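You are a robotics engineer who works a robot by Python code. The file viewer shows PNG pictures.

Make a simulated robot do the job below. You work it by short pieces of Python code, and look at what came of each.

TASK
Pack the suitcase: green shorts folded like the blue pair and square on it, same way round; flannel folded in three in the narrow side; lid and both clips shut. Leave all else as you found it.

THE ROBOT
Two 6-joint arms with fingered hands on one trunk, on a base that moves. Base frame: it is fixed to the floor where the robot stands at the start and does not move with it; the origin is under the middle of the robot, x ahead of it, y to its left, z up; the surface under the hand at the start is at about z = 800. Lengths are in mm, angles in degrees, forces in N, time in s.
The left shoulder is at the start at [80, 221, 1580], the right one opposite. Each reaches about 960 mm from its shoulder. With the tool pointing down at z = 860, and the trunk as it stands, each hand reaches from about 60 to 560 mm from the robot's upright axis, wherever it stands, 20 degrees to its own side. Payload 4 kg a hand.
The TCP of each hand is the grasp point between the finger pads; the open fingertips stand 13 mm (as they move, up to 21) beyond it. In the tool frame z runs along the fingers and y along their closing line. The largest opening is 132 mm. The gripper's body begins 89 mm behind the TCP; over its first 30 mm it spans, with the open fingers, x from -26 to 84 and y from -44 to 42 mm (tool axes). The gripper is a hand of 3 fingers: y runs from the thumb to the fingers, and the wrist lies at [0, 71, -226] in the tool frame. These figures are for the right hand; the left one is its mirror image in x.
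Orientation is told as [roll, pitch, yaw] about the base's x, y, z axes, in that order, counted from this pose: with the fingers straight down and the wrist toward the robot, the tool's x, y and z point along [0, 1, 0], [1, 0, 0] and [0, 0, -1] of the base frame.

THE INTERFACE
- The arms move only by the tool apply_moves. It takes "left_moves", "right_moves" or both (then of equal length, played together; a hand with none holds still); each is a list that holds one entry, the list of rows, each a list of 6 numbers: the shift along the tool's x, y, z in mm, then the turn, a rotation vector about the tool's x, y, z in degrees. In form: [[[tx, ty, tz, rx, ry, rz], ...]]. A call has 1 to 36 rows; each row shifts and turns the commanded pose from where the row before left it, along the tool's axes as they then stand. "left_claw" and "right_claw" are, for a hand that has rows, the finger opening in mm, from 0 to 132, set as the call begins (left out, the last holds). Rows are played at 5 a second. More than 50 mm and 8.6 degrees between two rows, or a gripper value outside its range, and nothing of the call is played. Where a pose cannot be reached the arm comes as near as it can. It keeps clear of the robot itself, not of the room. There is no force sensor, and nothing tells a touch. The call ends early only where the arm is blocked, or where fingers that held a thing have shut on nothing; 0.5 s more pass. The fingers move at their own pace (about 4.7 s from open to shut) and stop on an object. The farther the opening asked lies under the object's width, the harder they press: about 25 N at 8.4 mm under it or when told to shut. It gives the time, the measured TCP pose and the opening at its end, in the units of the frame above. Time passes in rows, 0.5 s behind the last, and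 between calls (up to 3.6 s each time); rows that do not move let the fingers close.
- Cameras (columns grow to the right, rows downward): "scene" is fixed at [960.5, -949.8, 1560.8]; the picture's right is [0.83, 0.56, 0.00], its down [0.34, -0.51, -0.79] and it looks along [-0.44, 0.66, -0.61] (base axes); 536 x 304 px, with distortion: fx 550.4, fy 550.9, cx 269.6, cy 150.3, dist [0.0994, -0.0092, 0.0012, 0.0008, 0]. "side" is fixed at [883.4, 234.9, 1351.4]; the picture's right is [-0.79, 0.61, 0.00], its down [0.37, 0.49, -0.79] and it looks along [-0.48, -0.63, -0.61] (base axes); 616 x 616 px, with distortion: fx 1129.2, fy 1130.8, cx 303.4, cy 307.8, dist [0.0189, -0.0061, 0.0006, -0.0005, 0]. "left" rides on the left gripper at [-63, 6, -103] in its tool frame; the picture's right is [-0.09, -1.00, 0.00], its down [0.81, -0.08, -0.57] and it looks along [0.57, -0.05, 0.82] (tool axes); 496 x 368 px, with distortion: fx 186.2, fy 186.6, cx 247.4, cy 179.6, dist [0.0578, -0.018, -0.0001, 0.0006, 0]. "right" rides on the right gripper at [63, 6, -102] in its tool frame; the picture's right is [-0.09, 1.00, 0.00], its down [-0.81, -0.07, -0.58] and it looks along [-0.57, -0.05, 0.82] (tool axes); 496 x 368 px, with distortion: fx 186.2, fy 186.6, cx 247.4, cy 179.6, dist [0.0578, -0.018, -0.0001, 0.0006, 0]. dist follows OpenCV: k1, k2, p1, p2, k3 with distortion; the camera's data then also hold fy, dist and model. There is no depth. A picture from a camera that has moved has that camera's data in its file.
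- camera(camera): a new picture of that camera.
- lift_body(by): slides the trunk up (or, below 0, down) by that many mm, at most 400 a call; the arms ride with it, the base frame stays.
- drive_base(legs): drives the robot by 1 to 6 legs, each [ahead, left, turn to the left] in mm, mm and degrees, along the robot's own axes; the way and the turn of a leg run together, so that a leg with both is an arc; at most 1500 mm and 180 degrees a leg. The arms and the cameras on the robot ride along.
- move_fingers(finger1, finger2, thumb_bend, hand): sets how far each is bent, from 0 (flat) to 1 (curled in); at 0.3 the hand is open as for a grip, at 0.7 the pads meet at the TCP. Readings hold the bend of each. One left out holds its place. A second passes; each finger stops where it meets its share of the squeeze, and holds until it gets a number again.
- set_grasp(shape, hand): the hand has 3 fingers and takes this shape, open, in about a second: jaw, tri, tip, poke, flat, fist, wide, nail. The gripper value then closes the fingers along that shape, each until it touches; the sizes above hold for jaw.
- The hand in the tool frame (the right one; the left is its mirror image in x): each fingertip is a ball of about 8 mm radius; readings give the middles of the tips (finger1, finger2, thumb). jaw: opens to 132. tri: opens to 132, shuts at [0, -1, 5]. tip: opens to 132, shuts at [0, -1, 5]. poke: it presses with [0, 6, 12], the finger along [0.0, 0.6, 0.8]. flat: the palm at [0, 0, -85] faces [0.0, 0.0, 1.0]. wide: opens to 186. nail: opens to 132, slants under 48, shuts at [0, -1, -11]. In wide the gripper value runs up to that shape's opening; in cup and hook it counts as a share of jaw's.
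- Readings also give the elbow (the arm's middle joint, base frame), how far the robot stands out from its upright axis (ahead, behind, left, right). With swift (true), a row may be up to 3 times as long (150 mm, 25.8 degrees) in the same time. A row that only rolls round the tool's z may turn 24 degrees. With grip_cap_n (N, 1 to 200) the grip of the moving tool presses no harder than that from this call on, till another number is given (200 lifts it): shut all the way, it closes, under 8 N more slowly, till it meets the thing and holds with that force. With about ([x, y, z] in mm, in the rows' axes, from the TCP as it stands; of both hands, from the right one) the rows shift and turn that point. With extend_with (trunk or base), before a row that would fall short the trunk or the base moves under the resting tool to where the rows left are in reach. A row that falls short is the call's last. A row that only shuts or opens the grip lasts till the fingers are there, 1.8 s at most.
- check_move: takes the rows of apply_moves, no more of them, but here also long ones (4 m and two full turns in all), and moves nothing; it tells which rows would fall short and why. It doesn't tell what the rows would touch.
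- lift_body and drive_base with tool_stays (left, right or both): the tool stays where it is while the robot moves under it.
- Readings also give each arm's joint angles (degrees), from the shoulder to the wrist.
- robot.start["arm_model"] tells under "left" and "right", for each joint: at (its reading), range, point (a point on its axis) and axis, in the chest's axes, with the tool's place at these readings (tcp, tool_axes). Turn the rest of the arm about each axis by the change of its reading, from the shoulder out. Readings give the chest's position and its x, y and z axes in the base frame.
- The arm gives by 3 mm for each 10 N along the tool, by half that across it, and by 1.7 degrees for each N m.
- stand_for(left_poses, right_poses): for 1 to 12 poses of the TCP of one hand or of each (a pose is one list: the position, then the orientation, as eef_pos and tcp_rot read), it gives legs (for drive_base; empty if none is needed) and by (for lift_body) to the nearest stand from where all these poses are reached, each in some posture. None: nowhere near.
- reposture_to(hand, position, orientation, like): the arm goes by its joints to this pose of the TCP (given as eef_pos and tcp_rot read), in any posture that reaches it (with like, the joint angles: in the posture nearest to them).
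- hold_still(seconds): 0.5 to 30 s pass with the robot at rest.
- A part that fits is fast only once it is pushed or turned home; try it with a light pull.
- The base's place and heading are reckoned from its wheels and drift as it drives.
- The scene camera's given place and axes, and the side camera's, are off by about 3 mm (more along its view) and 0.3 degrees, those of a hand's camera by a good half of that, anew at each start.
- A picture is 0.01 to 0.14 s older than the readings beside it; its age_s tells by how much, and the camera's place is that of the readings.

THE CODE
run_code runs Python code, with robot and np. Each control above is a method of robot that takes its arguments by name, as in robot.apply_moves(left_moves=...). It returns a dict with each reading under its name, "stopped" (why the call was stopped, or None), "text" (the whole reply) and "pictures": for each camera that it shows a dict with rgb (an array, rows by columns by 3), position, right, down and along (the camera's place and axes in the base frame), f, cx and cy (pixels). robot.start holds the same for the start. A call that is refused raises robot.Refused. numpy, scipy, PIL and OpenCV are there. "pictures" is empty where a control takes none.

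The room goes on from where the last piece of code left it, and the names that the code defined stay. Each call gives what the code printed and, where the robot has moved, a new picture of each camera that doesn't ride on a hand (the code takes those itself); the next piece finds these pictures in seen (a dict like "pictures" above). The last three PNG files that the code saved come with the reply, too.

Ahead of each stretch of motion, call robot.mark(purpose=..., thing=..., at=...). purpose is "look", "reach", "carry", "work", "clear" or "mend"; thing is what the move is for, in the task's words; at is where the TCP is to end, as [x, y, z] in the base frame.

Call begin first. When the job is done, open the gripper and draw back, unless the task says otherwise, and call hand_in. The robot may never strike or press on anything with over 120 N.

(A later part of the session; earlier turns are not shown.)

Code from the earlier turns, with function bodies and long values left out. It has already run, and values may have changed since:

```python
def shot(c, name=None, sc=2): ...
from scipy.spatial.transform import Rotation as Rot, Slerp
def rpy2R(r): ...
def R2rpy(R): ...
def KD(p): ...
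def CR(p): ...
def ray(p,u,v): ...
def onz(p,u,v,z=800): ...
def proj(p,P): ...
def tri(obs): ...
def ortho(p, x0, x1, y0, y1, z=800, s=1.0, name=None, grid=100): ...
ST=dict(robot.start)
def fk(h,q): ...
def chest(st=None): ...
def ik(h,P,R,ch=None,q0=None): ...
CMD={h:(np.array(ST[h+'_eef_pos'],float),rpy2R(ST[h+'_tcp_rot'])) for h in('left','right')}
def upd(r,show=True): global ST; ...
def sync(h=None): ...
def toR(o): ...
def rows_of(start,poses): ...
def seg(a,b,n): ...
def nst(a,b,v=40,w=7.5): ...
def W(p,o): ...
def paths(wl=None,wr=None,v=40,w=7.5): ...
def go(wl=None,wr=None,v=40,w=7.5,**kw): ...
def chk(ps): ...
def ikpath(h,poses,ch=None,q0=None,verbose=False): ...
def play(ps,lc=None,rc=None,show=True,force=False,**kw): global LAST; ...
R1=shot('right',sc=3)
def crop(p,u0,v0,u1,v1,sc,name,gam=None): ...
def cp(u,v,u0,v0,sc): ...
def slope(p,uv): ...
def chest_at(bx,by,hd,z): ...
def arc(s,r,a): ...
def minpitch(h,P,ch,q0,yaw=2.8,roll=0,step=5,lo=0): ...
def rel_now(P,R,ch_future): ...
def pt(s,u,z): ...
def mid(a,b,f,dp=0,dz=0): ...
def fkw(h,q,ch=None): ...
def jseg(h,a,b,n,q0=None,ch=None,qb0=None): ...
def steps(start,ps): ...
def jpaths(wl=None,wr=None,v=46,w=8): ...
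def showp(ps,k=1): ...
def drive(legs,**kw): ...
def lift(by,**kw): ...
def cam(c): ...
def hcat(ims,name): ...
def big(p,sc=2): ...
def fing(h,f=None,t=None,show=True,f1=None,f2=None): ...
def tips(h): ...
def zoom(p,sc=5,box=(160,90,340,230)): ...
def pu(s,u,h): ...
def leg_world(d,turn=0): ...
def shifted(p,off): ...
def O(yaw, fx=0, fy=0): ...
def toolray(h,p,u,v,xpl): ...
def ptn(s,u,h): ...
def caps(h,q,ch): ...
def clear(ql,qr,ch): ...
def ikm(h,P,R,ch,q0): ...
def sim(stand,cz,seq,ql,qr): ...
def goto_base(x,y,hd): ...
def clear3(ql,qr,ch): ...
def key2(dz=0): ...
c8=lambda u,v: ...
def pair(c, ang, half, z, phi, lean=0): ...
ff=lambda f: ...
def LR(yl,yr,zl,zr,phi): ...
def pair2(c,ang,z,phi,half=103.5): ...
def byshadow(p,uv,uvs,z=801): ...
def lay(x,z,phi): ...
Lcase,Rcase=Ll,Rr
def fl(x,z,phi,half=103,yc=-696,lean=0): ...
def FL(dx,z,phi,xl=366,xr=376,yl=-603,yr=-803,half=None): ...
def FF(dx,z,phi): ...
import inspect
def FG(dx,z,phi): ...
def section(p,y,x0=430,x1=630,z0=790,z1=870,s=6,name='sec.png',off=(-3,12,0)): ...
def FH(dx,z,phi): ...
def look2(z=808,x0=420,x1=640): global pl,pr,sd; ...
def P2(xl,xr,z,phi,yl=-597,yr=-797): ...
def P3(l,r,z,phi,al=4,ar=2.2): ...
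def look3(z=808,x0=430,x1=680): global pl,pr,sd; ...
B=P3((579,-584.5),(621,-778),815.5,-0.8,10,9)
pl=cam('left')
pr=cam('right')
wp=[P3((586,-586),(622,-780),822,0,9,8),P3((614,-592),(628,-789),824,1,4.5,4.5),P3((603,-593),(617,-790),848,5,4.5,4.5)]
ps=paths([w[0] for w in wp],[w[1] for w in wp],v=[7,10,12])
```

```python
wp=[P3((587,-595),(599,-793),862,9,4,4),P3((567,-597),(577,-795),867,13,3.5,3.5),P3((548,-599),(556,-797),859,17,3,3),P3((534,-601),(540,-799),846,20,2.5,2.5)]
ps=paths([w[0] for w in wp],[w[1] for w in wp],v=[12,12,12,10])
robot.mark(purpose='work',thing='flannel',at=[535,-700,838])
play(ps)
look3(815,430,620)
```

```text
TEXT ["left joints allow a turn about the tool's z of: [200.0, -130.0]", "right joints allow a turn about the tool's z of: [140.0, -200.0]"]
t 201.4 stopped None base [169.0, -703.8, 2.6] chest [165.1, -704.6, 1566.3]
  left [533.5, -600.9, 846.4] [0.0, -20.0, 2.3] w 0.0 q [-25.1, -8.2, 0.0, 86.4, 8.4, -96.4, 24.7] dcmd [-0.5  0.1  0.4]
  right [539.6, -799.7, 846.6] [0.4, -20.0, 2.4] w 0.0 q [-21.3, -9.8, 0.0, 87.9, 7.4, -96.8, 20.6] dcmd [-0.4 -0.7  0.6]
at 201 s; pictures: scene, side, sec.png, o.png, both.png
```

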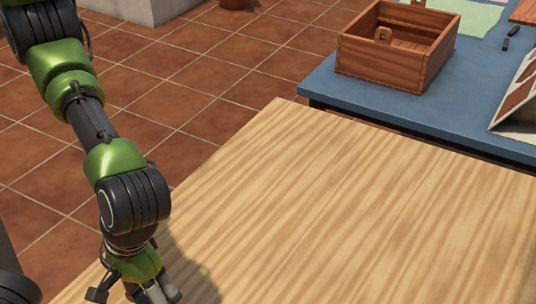

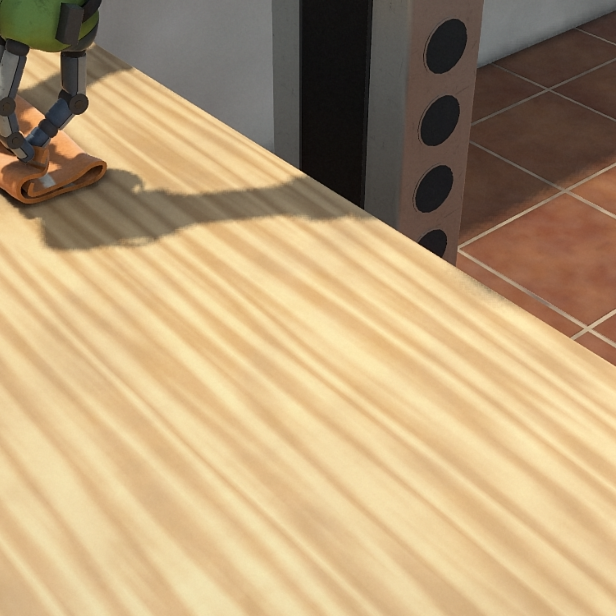

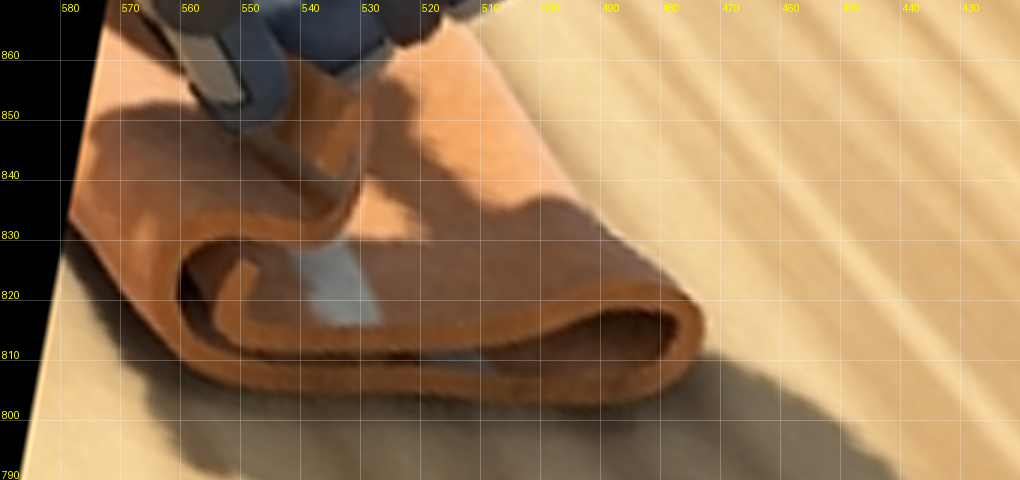

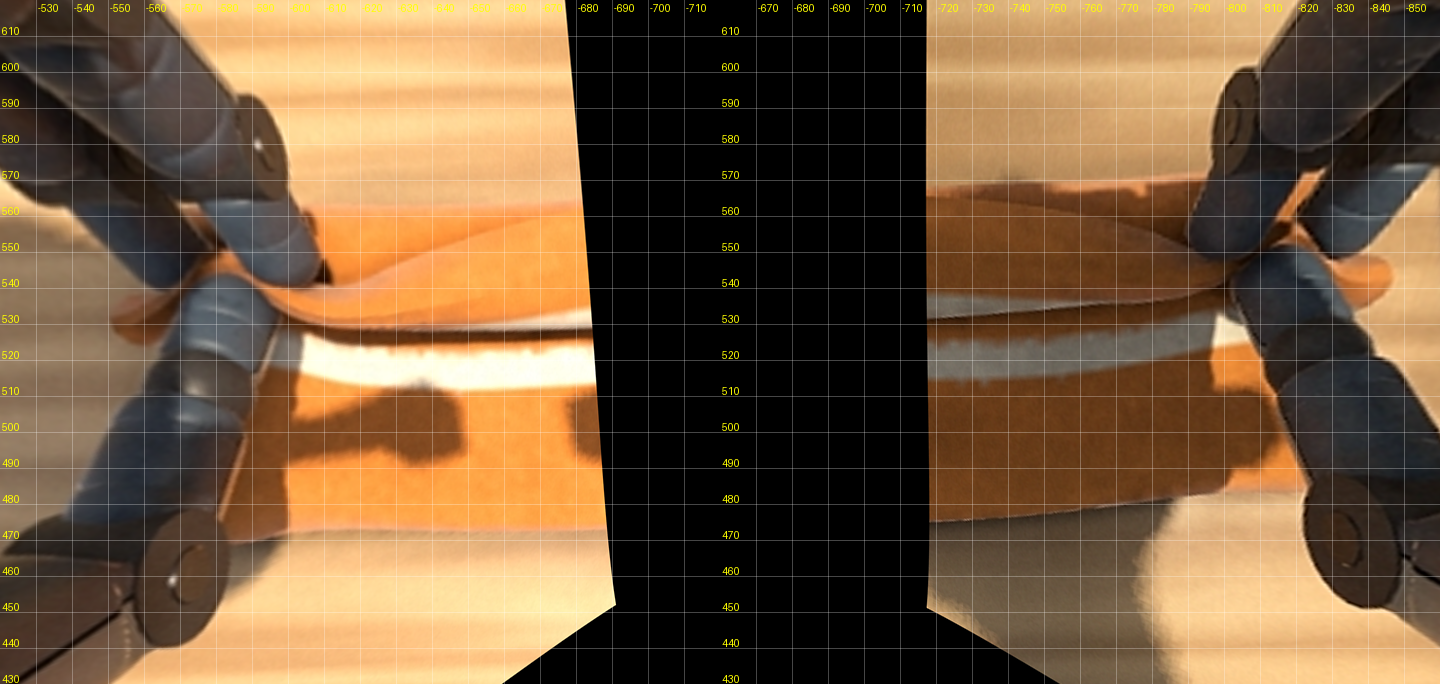

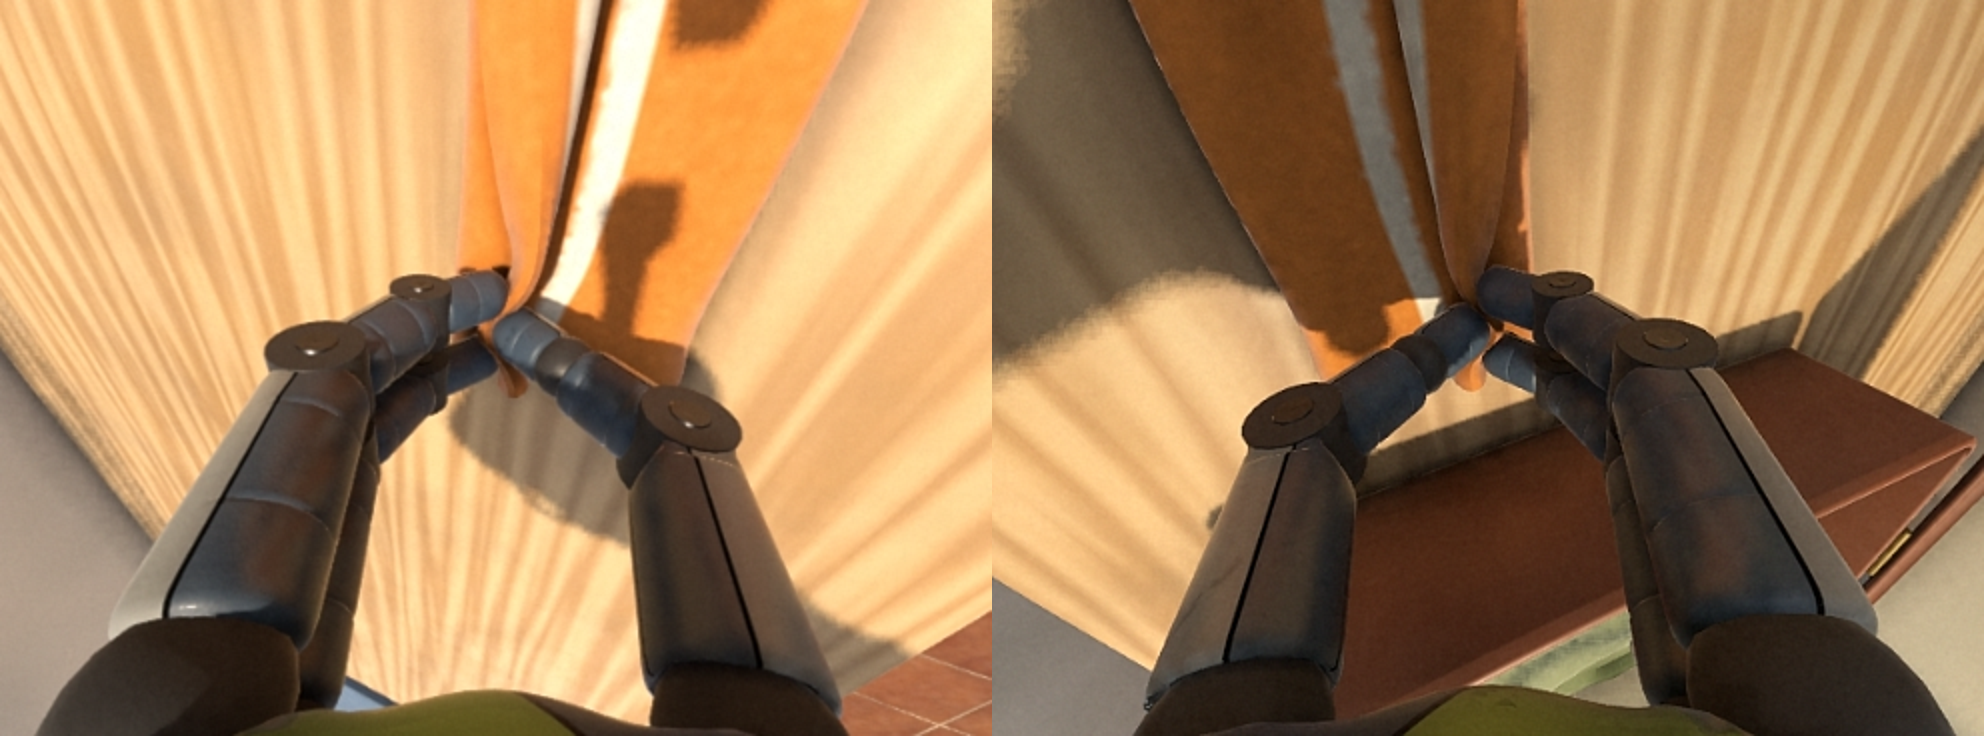

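```python
wp=[P3((524,-601.5),(531,-799.5),838,20,2.5,2.5)]
play(paths([w[0] for w in wp],[w[1] for w in wp],v=[6]),show=False)
wp=[P3((500,-602.5),(507,-800.5),840,8,2.5,2.5)]
play(paths([w[0] for w in wp],[w[1] for w in wp],v=[4]),lc=34,rc=34)
for h in ('left','right'): tips(h)
look3(815,430,620)
```

```text
TEXT ["left joints allow a turn about the tool's z of: [200.0, -130.0]", "right joints allow a turn about the tool's z of: [130.0, -200.0]"]
TEXT ["left joints allow a turn about the tool's z of: [200.0, -130.0]", "right joints allow a turn about the tool's z of: [140.0, -190.0]"]
t 204.4 stopped None base [169.0, -703.8, 2.6] chest [165.9, -704.4, 1566.3]
  left [500.1, -602.1, 840.4] [-0.1, -7.9, 2.3] w 35.0 q [-23.8, -5.6, 0.0, 82.3, 13.0, -106.1, 24.1] dcmd [0.1 0.4 0.4]
  right [507.4, -801.2, 840.5] [0.2, -8.0, 2.5] w 34.0 q [-20.3, -7.0, 0.0, 83.8, 11.1, -106.7, 20.3] dcmd [ 0.4 -0.7  0.5]
left t 204.4 bend [0.59, 0.6, 0.59] w 35.0 tool [[-12.6, 24.4, 5.5], [11.8, 25.1, 5.0], [-0.2, -26.3, 4.3]] world [[525.5, -613.7, 838.3], [525.2, -589.3, 838.9], [474.7, -603.3, 832.5]] dcmd [0.1 0.4 0.4]
right t 204.4 bend [0.6, 0.6, 0.6] w 34.0 tool [[13.1, 24.5, 4.9], [-12.3, 24.7, 6.1], [0.6, -26.1, 4.1]] world [[531.7, -787.0, 839.1], [533.2, -812.4, 837.9], [482.1, -801.7, 832.8]] dcmd [ 0.4 -0.7  0.5]
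at 204 s; pictures: scene, side, sec.png, o.png, both.png
```

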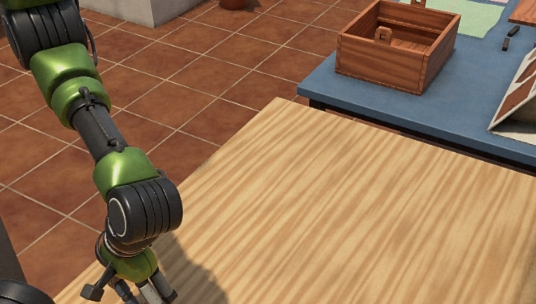

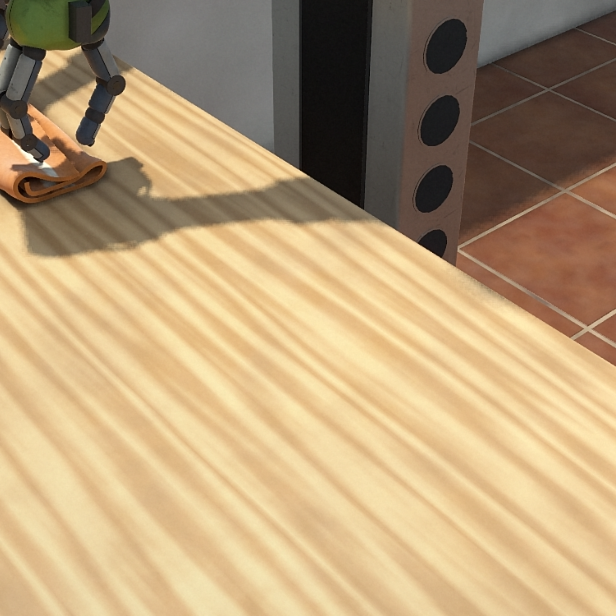

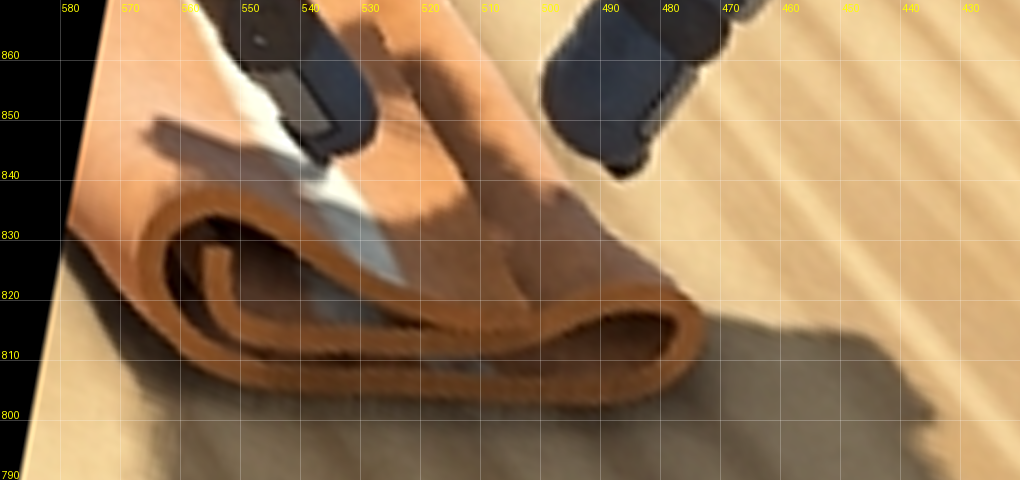

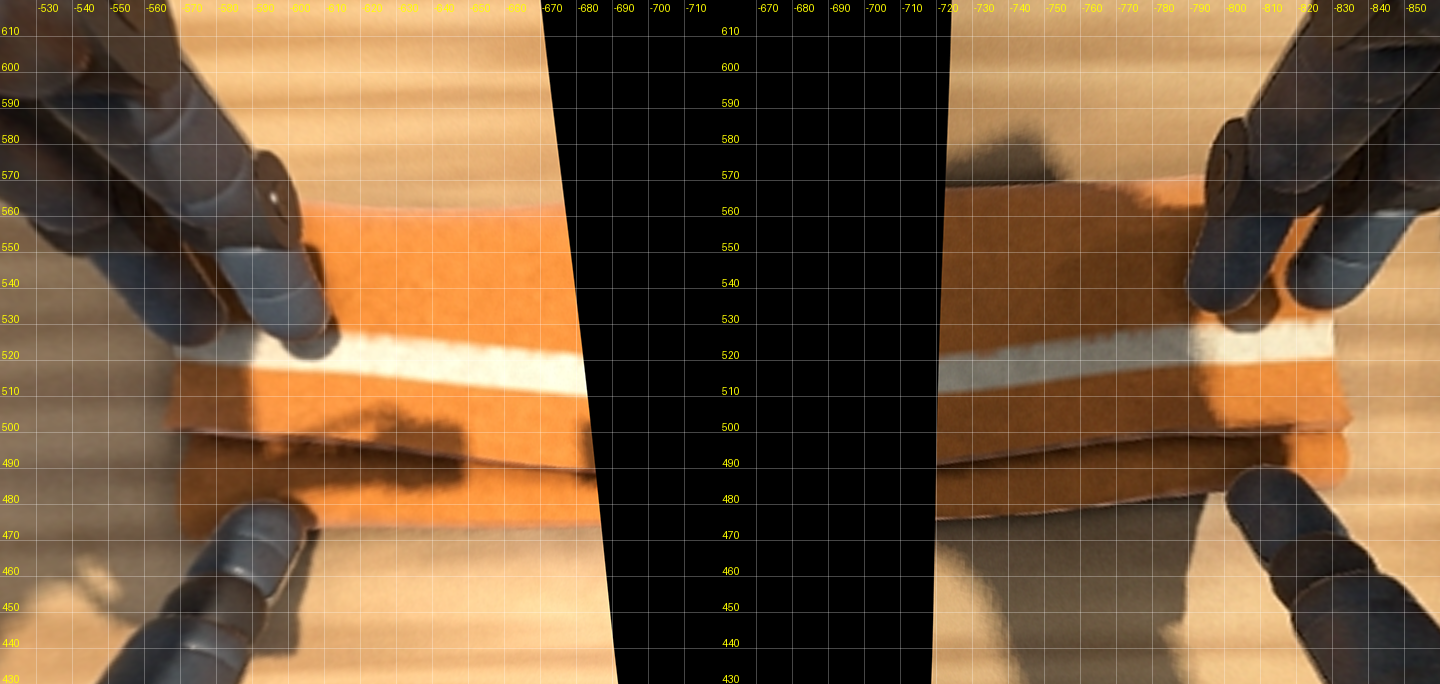

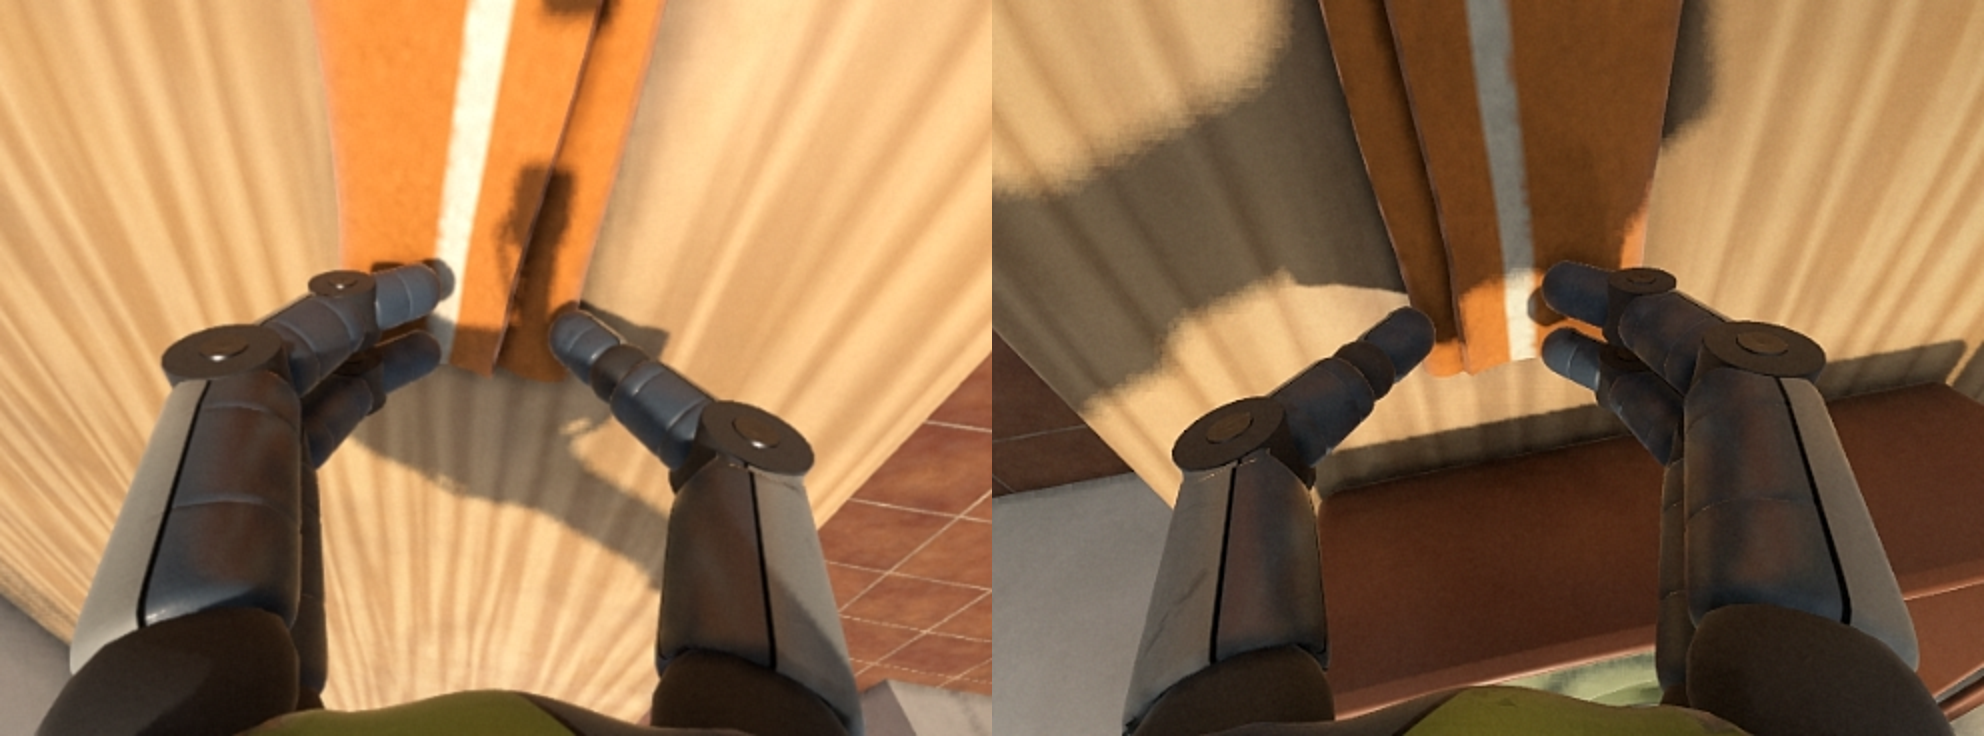

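```python
big(Rcase,2).save('rc.png'); big(Lcase,2).save('lc.png'); big(R1,2).save('r1.png')
print(Rcase['position'],Lcase['position'],R1['position'])
```

```text
[  440.7 -1127.3  1101.4] [  435.  -1034.9  1102.3] [ 484.  -713.2 1293.4]
at 204 s; pictures: rc.png, lc.png, r1.png
```

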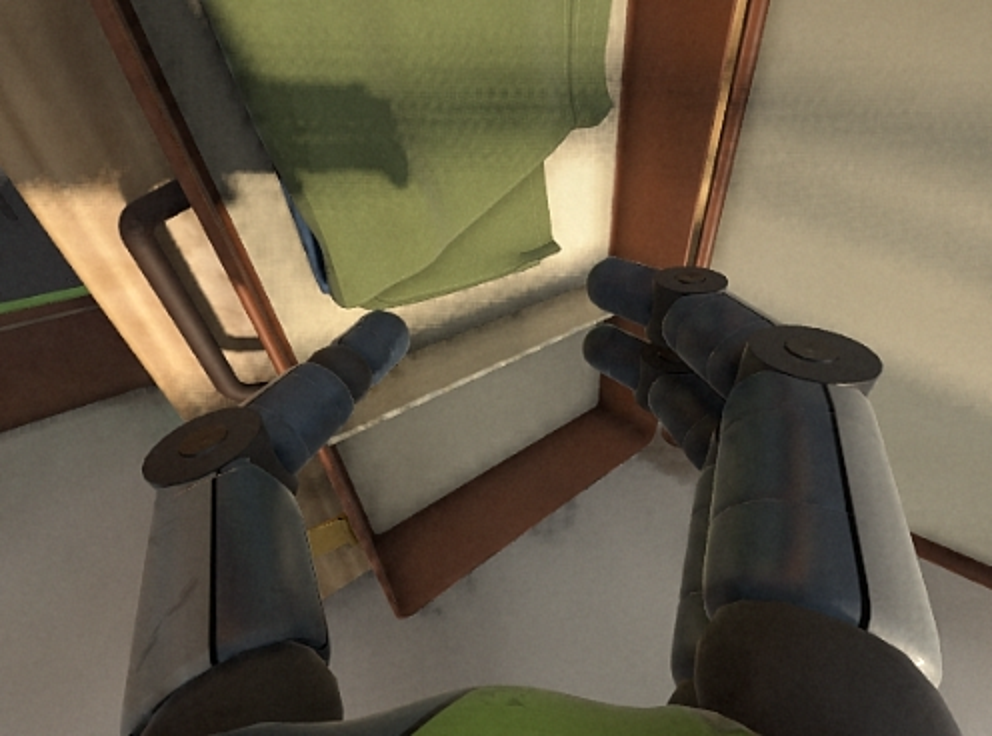

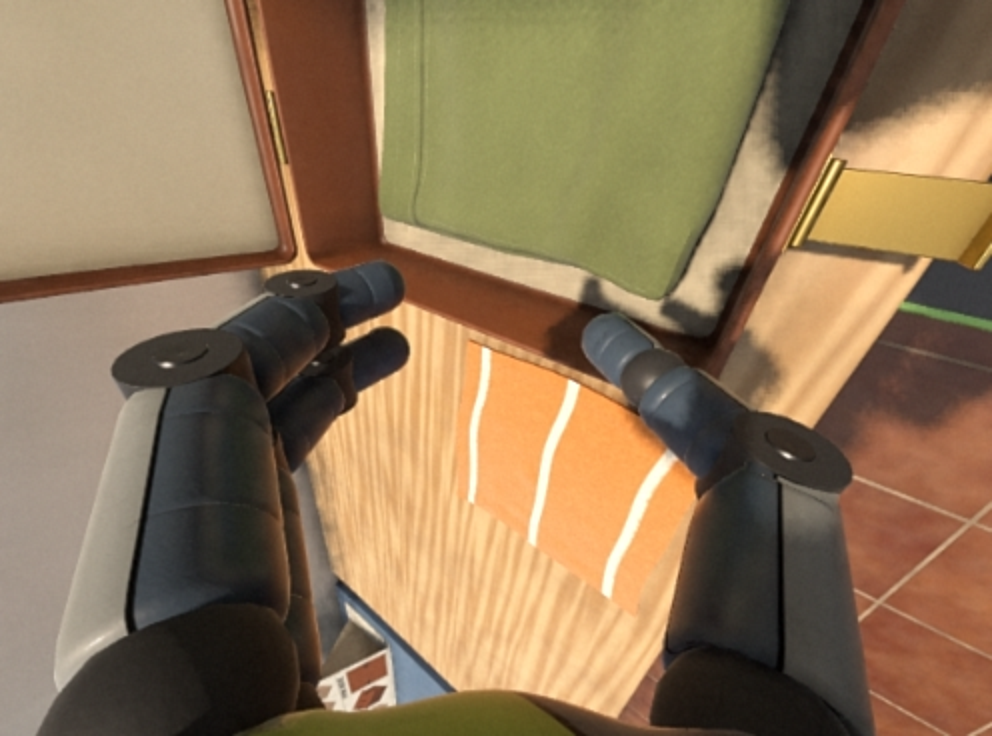

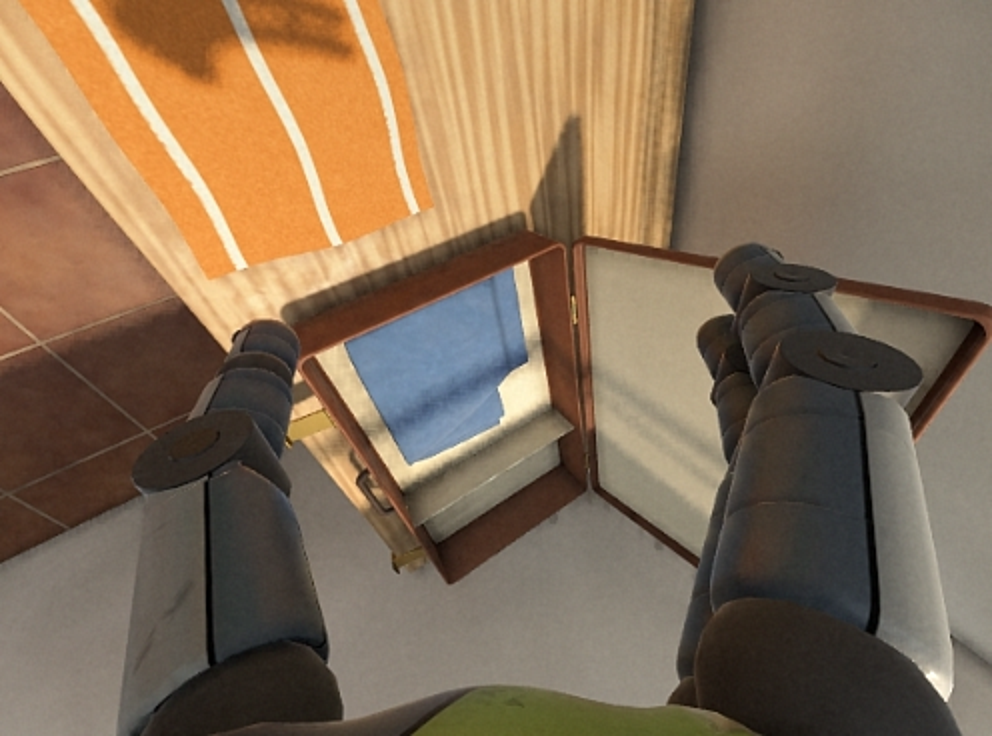

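```python
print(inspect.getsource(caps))
def pairF(c,ang,z,phi,fl=0,fr=0,half=99):
    # fl/fr: extra lean of the fingers along the hand line, toward the left hand's side
    d=Rot.from_euler('z',ang,degrees=True).apply([0,1,0]); c=np.array([c[0],c[1],z],float)
    return W(c+d*half,[fl,-phi,ang]),W(c-d*half,[fr,-phi,ang])
q0l=ST['left_joint angles'];q0r=ST['right_joint angles']
def test(stand,cz,poses,ql=None,qr=None):
    ch=chest_at(*stand,cz); ql=q0l if ql is None else ql; qr=q0r if qr is None else qr; out=[]
    for L,R in poses:
        ql,el=ikm('left',*L,ch,ql); qr,er=ikm('right',*R,ch,qr)
        out.append((round(el),round(er),clear(ql,qr,ch)[0],np.round(ql).astype(int).tolist(),np.round(qr).astype(int).tolist()))
    return out
for stand in [(180,-1195,-12),(200,-1195,-15),(220,-1190,-20),(200,-1195,-25)]:
  for cz in (1584,1540,1500):
    r=test(stand,cz,[pairF((625,-1340),-87.4,975,20,0,0),pairF((625,-1330),-87.4,885,15,0,0),pairF((625,-1392),-87.4,832,12,0,0)])
    print(stand,cz); [print('   ',x) for x in r]
```

```text
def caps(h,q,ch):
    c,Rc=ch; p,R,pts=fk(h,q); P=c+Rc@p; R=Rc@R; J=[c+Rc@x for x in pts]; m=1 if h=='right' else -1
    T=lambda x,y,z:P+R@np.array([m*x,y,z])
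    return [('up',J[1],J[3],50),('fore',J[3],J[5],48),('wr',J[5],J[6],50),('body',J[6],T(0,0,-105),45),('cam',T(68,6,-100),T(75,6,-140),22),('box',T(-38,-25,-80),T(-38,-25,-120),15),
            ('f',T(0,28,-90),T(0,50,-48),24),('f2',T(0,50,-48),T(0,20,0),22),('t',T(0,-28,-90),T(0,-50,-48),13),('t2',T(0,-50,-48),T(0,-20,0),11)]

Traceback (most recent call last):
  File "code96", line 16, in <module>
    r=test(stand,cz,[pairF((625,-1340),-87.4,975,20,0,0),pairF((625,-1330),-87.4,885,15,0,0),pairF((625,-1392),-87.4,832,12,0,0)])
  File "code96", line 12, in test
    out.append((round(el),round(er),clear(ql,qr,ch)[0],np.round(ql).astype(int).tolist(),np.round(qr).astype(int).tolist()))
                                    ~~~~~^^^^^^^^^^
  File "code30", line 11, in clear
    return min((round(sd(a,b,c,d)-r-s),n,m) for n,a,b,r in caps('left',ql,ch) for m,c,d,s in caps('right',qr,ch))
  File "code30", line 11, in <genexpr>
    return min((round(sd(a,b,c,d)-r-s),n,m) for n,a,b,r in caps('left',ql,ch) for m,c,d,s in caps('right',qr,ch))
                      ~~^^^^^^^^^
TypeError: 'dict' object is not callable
at 204 s; pictures: none, as the robot has not moved
```

```python
def segd(a,b,c,d):
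    t=np.linspace(0,1,25)[:,None]; P=a+(b-a)*t; v=d-c; u=np.clip((P-c)@v/(v@v+1e-9),0,1)[:,None]
    return float(np.linalg.norm(P-(c+u*v),axis=1).min())
def clear(ql,qr,ch):
    return min((round(segd(a,b,c,d)-r-s),n,m) for n,a,b,r in caps('left',ql,ch) for m,c,d,s in caps('right',qr,ch))
for stand in [(180,-1195,-12),(200,-1195,-15),(220,-1190,-20),(200,-1195,-25)]:
  for cz in (1584,1540,1500):
    r=test(stand,cz,[pairF((625,-1340),-87.4,975,20,0,0),pairF((625,-1330),-87.4,885,15,0,0),pairF((625,-1392),-87.4,832,12,0,0)])
    print(stand,cz); [print('   ',x) for x in r]
```

```text
(180, -1195, -12) 1584
    (0, 0, 4, [-26, 25, 0, 63, -15, -101, -51], [-29, -8, 0, 105, 19, -92, 106])
    (0, 0, 4, [-27, 35, 0, 31, -19, -83, -43], [-27, -7, 0, 89, 25, -77, 98])
    (54, 0, -8, [-32, 42, 0, 12, -20, -71, -33], [-14, -6, 0, 78, 29, -75, 81])
(180, -1195, -12) 1540
    (0, 0, 4, [-26, 24, 0, 72, -16, -109, -53], [-29, -8, 0, 112, 20, -99, 108])
    (0, 0, 4, [-27, 29, 0, 49, -19, -95, -47], [-27, -8, 0, 98, 25, -84, 101])
    (30, 0, -7, [-32, 45, 0, 12, -19, -76, -35], [-14, -8, 0, 88, 28, -82, 84])
(180, -1195, -12) 1500
    (0, 0, 4, [-26, 25, 0, 78, -17, -115, -55], [-29, -7, 0, 118, 20, -105, 110])
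    (0, 0, 4, [-27, 27, 0, 60, -19, -103, -50], [-27, -9, 0, 105, 24, -90, 104])
    (9, 0, -1, [-33, 48, 0, 12, -19, -81, -36], [-14, -10, 0, 96, 28, -88, 88])
(200, -1195, -15) 1584
    (0, 0, 4, [-25, 20, 0, 71, -15, -104, -50], [-32, -9, 0, 106, 19, -91, 106])
    (0, 0, 4, [-26, 26, 0, 45, -18, -89, -44], [-30, -8, 0, 90, 25, -77, 98])
    (38, 0, -7, [-31, 41, 0, 12, -19, -72, -32], [-17, -7, 0, 79, 29, -75, 81])
(200, -1195, -15) 1540
    (0, 0, 4, [-25, 20, 0, 79, -16, -111, -52], [-32, -9, 0, 113, 20, -98, 109])
    (0, 0, 4, [-26, 23, 0, 59, -18, -99, -47], [-30, -9, 0, 99, 24, -84, 101])
    (13, 0, -2, [-31, 44, 0, 12, -18, -77, -34], [-17, -9, 0, 89, 28, -82, 85])
(200, -1195, -15) 1500
    (11, 0, 7, [-24, 20, 0, 84, 164, 115, 126], [-32, -8, 0, 119, 20, -105, 111])
    (0, 0, 4, [-26, 21, 0, 68, 161, 106, 131], [-30, -10, 0, 106, 24, -90, 104])
    (0, 0, 4, [-31, 38, 0, 31, 162, 91, 142], [-17, -11, 0, 97, 28, -87, 88])
(220, -1190, -20) 1584
    (0, 0, 4, [-22, 14, 0, 79, -15, -107, -48], [-37, -10, 0, 106, 19, -92, 105])
    (0, 0, 4, [-23, 19, 0, 57, -17, -94, -43], [-35, -8, 0, 90, 25, -77, 98])
    (19, 0, -3, [-28, 40, 0, 12, -18, -73, -30], [-21, -7, 0, 79, 29, -75, 80])
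(220, -1190, -20) 1540
    (0, 0, 4, [-22, 14, 0, 86, -16, -114, -50], [-37, -9, 0, 113, 20, -99, 108])
    (0, 0, 4, [-23, 17, 0, 68, -18, -102, -46], [-35, -9, 0, 99, 25, -84, 101])
    (0, 0, 4, [-28, 35, 0, 29, -17, -86, -34], [-21, -9, 0, 89, 28, -82, 84])
(220, -1190, -20) 1500
    (23, 0, 10, [-21, 14, 0, 91, -16, -115, -52], [-37, -8, 0, 119, 20, -105, 110])
    (0, 0, 4, [-23, 16, 0, 76, -18, -109, -48], [-35, -10, 0, 106, 24, -90, 103])
    (0, 0, 4, [-28, 28, 0, 47, -17, -98, -38], [-21, -11, 0, 97, 28, -88, 87])
(200, -1195, -25) 1584
    (0, 0, 4, [-15, 13, 0, 81, -15, -107, -51], [-40, -3, 0, 100, 20, -92, 104])
    (0, 0, 4, [-16, 17, 0, 59, -18, -94, -45], [-39, -2, 0, 84, 25, -78, 97])
    (13, 0, -1, [-22, 39, 0, 12, -19, -73, -32], [-27, -1, 0, 73, 29, -75, 81])
(200, -1195, -25) 1540
    (0, 0, 4, [-15, 13, 0, 88, -16, -114, -53], [-40, -3, 0, 107, 20, -99, 107])
    (0, 0, 4, [-16, 15, 0, 70, -18, -102, -48], [-39, -3, 0, 93, 25, -85, 100])
    (0, 0, 4, [-22, 31, 0, 36, -18, -89, -37], [-27, -3, 0, 83, 28, -82, 85])
(200, -1195, -25) 1500
    (22, 0, 9, [-14, 12, 0, 93, -16, -115, -55], [-40, -2, 0, 113, 20, -105, 109])
    (0, 0, 4, [-16, 14, 0, 78, -19, -109, -50], [-39, -4, 0, 100, 25, -91, 103])
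    (0, 0, 4, [-22, 26, 0, 51, -18, -99, -40], [-27, -4, 0, 91, 28, -88, 88])
at 204 s; pictures: none, as the robot has not moved
```

```python
print(robot.start['stands out'])
names=[k for k,v in globals().items() if isinstance(v,dict) and 'rgb' in v and 'position' in v]
for k in names: print(k,np.round(globals()[k]['position']),np.round(globals()[k]['along'],2),globals()[k]['rgb'].shape)
sp=robot.start['pictures']; print(sp.keys())
hcat([big(sp[k],1) for k in sp],'st.png')
```

```text
[700.0, 290.0, 310.0, 490.0]
L0 [ 573.  -57. 1072.] [-0.05  0.57 -0.82] (368, 496, 3)
R0 [ 418. -378. 1002.] [-0.05 -0.57 -0.82] (368, 496, 3)
S0 [ 960. -950. 1561.] [-0.44  0.66 -0.61] (304, 536, 3)
SD0 [ 883.  235. 1351.] [-0.48 -0.63 -0.61] (616, 616, 3)
q [ 880.  247. 1351.] [-0.48 -0.63 -0.61] (616, 616, 3)
R1 [ 484. -713. 1293.] [ 0.3  -0.6  -0.74] (368, 496, 3)
S1 [ 960. -950. 1561.] [-0.44  0.66 -0.61] (304, 536, 3)
L1 [ 573.  -57. 1071.] [-0.06  0.57 -0.82] (368, 496, 3)
SD1 [ 883.  235. 1351.] [-0.48 -0.63 -0.61] (616, 616, 3)
La [ 697.   30. 1041.] [-0.56 -0.28 -0.78] (368, 496, 3)
Ra [ 522.  -42. 1056.] [-0.36  0.12 -0.92] (368, 496, 3)
Lb [698.   8. 962.] [-0.54 -0.28 -0.79] (368, 496, 3)
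Rb [533. -64. 973.] [-0.39  0.11 -0.92] (368, 496, 3)
Lc [826. -66. 916.] [-0.02  0.57 -0.82] (368, 496, 3)
Rc_ [ 956. -366.  915.] [ 0.08 -0.57 -0.82] (368, 496, 3)
S [ 960. -950. 1561.] [-0.44  0.66 -0.61] (304, 536, 3)
Ld [761. -71. 970.] [ 0.27  0.59 -0.76] (368, 496, 3)
Rd [ 889. -372.  983.] [ 0.39 -0.54 -0.75] (368, 496, 3)
Sa [ 960. -950. 1561.] [-0.44  0.66 -0.61] (304, 536, 3)
Rr [ 623. -731.  956.] [-0.   -0.57 -0.82] (368, 496, 3)
Ll [ 620. -656.  955.] [-0.07  0.56 -0.82] (368, 496, 3)
SD [ 883.  235. 1351.] [-0.48 -0.63 -0.61] (616, 616, 3)
sd [ 883.  235. 1351.] [-0.48 -0.63 -0.61] (616, 616, 3)
SDo [ 883.  243. 1351.] [-0.48 -0.63 -0.61] (616, 616, 3)
So [ 960. -942. 1561.] [-0.44  0.66 -0.61] (304, 536, 3)
A2 [ 883.  235. 1351.] [-0.48 -0.63 -0.61] (616, 616, 3)
pl [ 494. -665.  944.] [ 0.04  0.57 -0.82] (368, 496, 3)
pr [ 497. -740.  944.] [ 0.09 -0.57 -0.82] (368, 496, 3)
Lcase [  435. -1035.  1102.] [ 0.4   0.55 -0.73] (368, 496, 3)
Rcase [  441. -1127.  1101.] [ 0.46 -0.51 -0.73] (368, 496, 3)
ss [ 883.  243. 1351.] [-0.48 -0.63 -0.61] (616, 616, 3)
dict_keys(['scene', 'right', 'left', 'side'])
at 204 s; pictures: none, as the robot has not moved
```

View st.png

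```text
The path st.png is not an absolute path, it should start with `/`. Maybe you meant /st.png?
```

```python
import os; print(os.getcwd())
hcat([big(sp['scene'],2),big(sp['side'],1)],'st1.png')
hcat([big(sp['left'],2),big(sp['right'],2)],'st2.png')
a=ortho(R1,100,1200,-1750,-700,z=801,s=0.8,grid=100); b=ortho(Rcase,100,1200,-1750,-700,z=801,s=0.8,grid=100)
hcat([a,b],'o.png')
```

```text
/workdir/runs/start0
at 204 s; pictures: st1.png, st2.png, o.png
```

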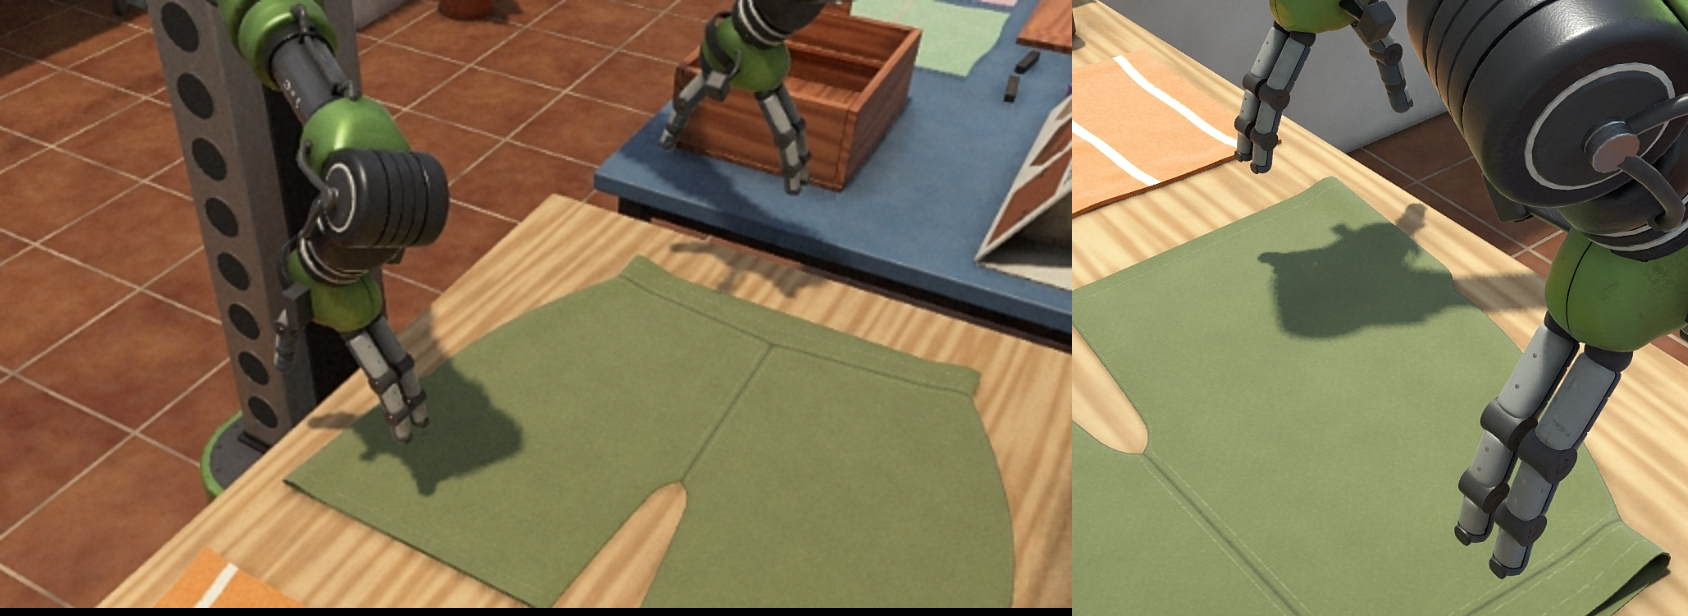

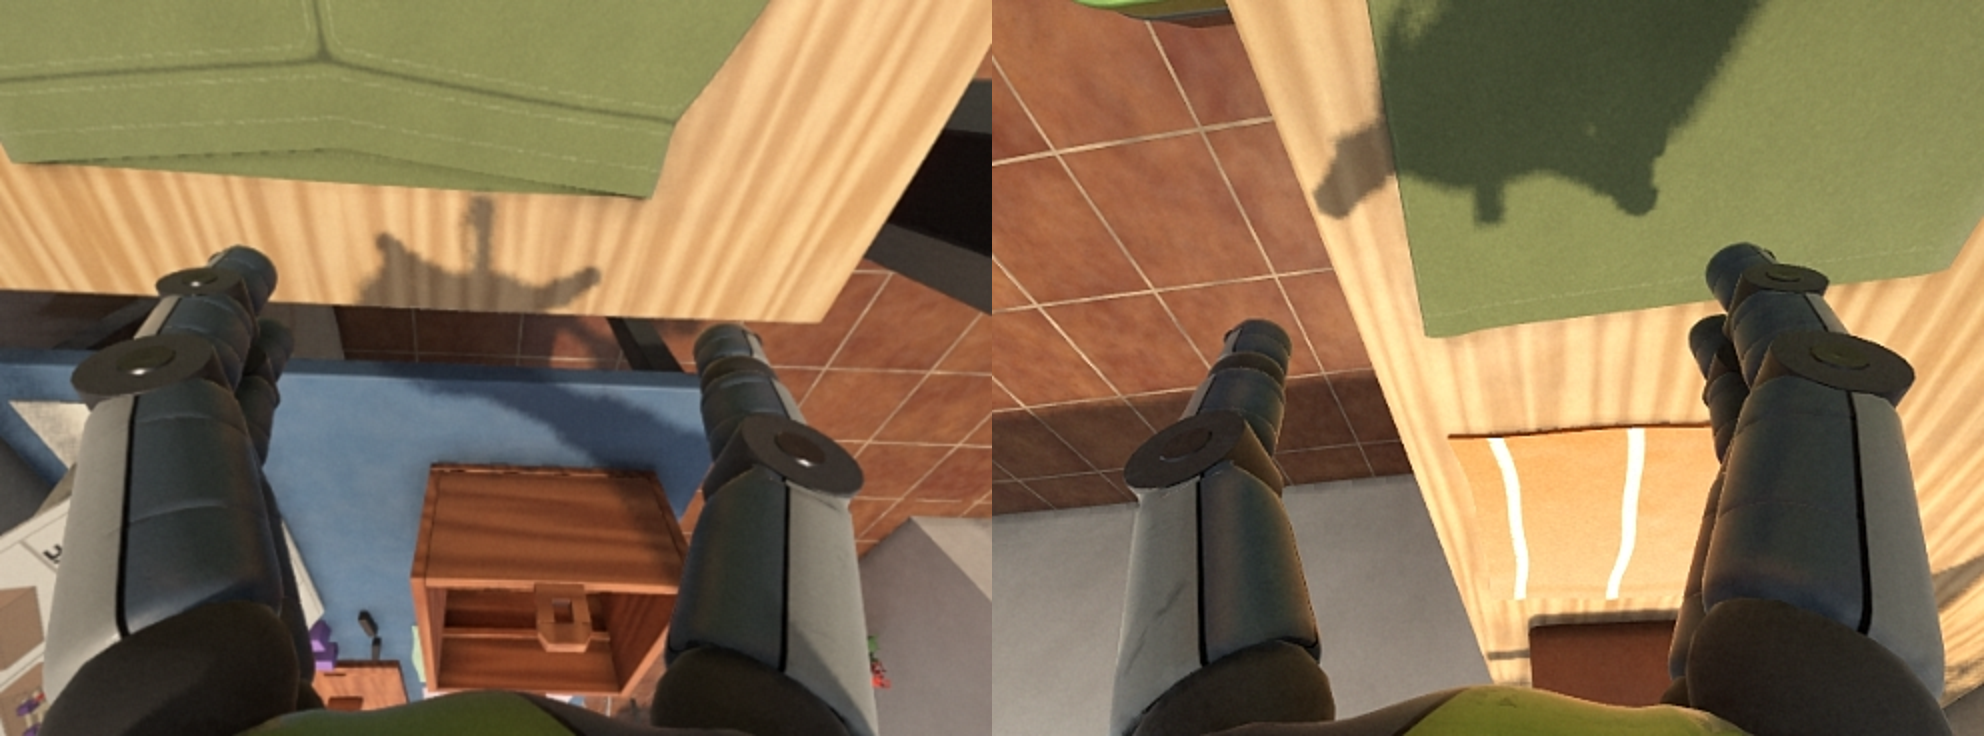

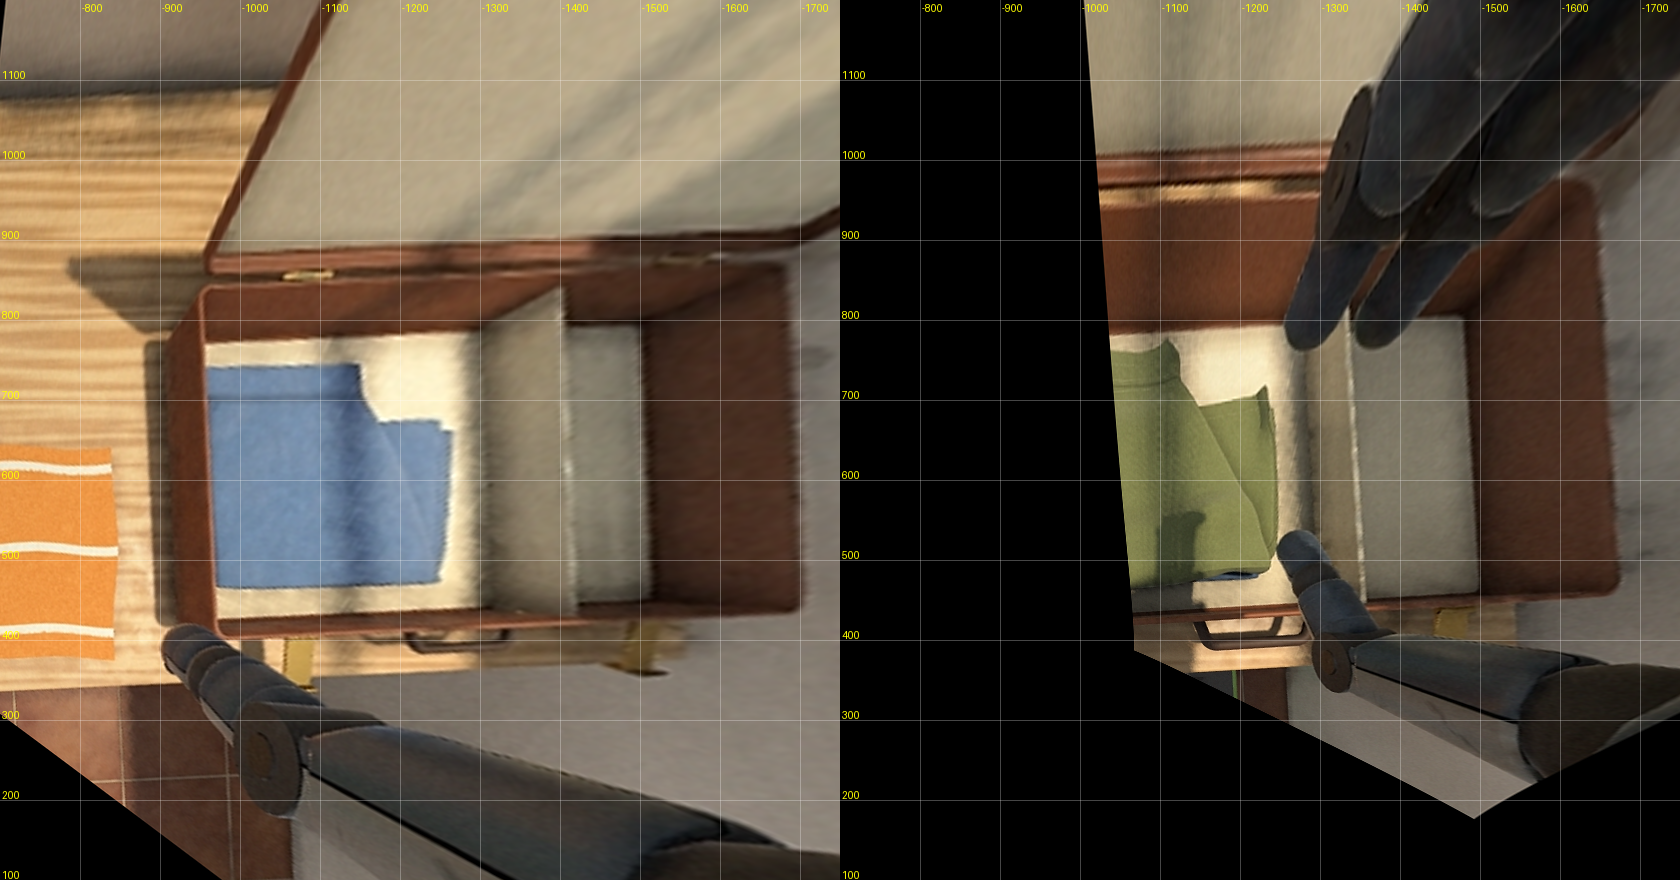

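```python
def legclear(bx,by,hd,pt=(390,-1450),r=130):
    v=Rot.from_euler('z',-hd,degrees=True).apply([pt[0]-bx,pt[1]-by,0])[:2]
    d=np.maximum(np.abs(v)-np.array([290-r,310-r]),0); return round(np.linalg.norm(d)-r)
for stand in [(190,-1110,-25),(200,-1100,-30),(215,-1090,-35),(230,-1080,-40),(200,-1100,-40)]:
  print(stand,'leg',legclear(*stand),legclear(*stand,r=80))
  for cz in (1584,1500):
    r=test(stand,cz,[pairF((622,-1340),-87.4,975 if cz>1550 else 891,15,0,0),pairF((622,-1392),-87.4,832,12,0,0)])
    [print('   ',cz,x) for x in r]
```

```text
(190, -1110, -25) leg 41 35
    1584 (0, 0, 4, [-23, 27, 0, 60, -16, -106, -42], [-23, -4, 0, 101, 25, -98, 89])
    1584 (56, 0, -2, [-27, 42, 0, 12, -17, -73, -28], [-13, 2, 0, 70, 27, -80, 69])
    1500 (0, 0, 4, [-23, 27, 0, 60, -16, -106, -42], [-23, -4, 0, 101, 25, -98, 89])
    1500 (11, 0, -1, [-27, 48, 0, 12, -16, -83, -30], [-13, -2, 0, 89, 27, -94, 76])
(200, -1100, -30) leg 52 50
    1584 (0, 0, 4, [-19, 23, 0, 66, -16, -109, -41], [-26, -3, 0, 99, 25, -99, 87])
    1584 (44, 0, -3, [-23, 41, 0, 12, -16, -74, -27], [-17, 4, 0, 67, 27, -81, 67])
    1500 (0, 0, 4, [-19, 23, 0, 66, -16, -109, -41], [-26, -3, 0, 99, 25, -99, 87])
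    1500 (0, 0, 4, [-23, 43, 0, 21, -15, -88, -30], [-17, 0, 0, 87, 27, -95, 74])
(215, -1090, -35) leg 60 60
    1584 (0, 0, 4, [-16, 19, 0, 72, -16, -111, -39], [-29, -2, 0, 98, 25, -100, 85])
    1584 (31, 0, -2, [-20, 41, 0, 12, -15, -74, -25], [-20, 5, 0, 66, 27, -81, 65])
    1500 (0, 0, 4, [-16, 19, 0, 72, -16, -111, -39], [-29, -2, 0, 98, 25, -100, 85])
    1500 (0, 0, 4, [-20, 34, 0, 38, -15, -96, -31], [-20, 1, 0, 85, 27, -95, 72])
(230, -1080, -40) leg 70 70
    1584 (0, 0, 4, [-13, 15, 0, 77, -15, -113, -38], [-32, -1, 0, 97, 25, -101, 83])
    1584 (18, 0, -1, [-17, 40, 0, 12, -14, -75, -24], [-23, 7, 0, 64, 26, -82, 64])
    1500 (0, 0, 4, [-13, 15, 0, 77, -15, -113, -38], [-32, -1, 0, 97, 25, -101, 83])
    1500 (0, 0, 4, [-17, 28, 0, 48, -14, -100, -30], [-23, 2, 0, 84, 26, -96, 70])
(200, -1100, -40) leg 81 81
    1584 (0, 0, 4, [-9, 16, 0, 77, -17, -112, -42], [-35, 4, 0, 93, 25, -99, 86])
    1584 (18, 0, -2, [-13, 40, 0, 12, -16, -74, -27], [-26, 11, 0, 58, 27, -79, 66])
    1500 (0, 0, 4, [-9, 16, 0, 77, -17, -112, -42], [-35, 4, 0, 93, 25, -99, 86])
    1500 (0, 0, 4, [-13, 28, 0, 48, -15, -99, -33], [-26, 6, 0, 79, 27, -94, 74])
at 204 s; pictures: none, as the robot has not moved
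```

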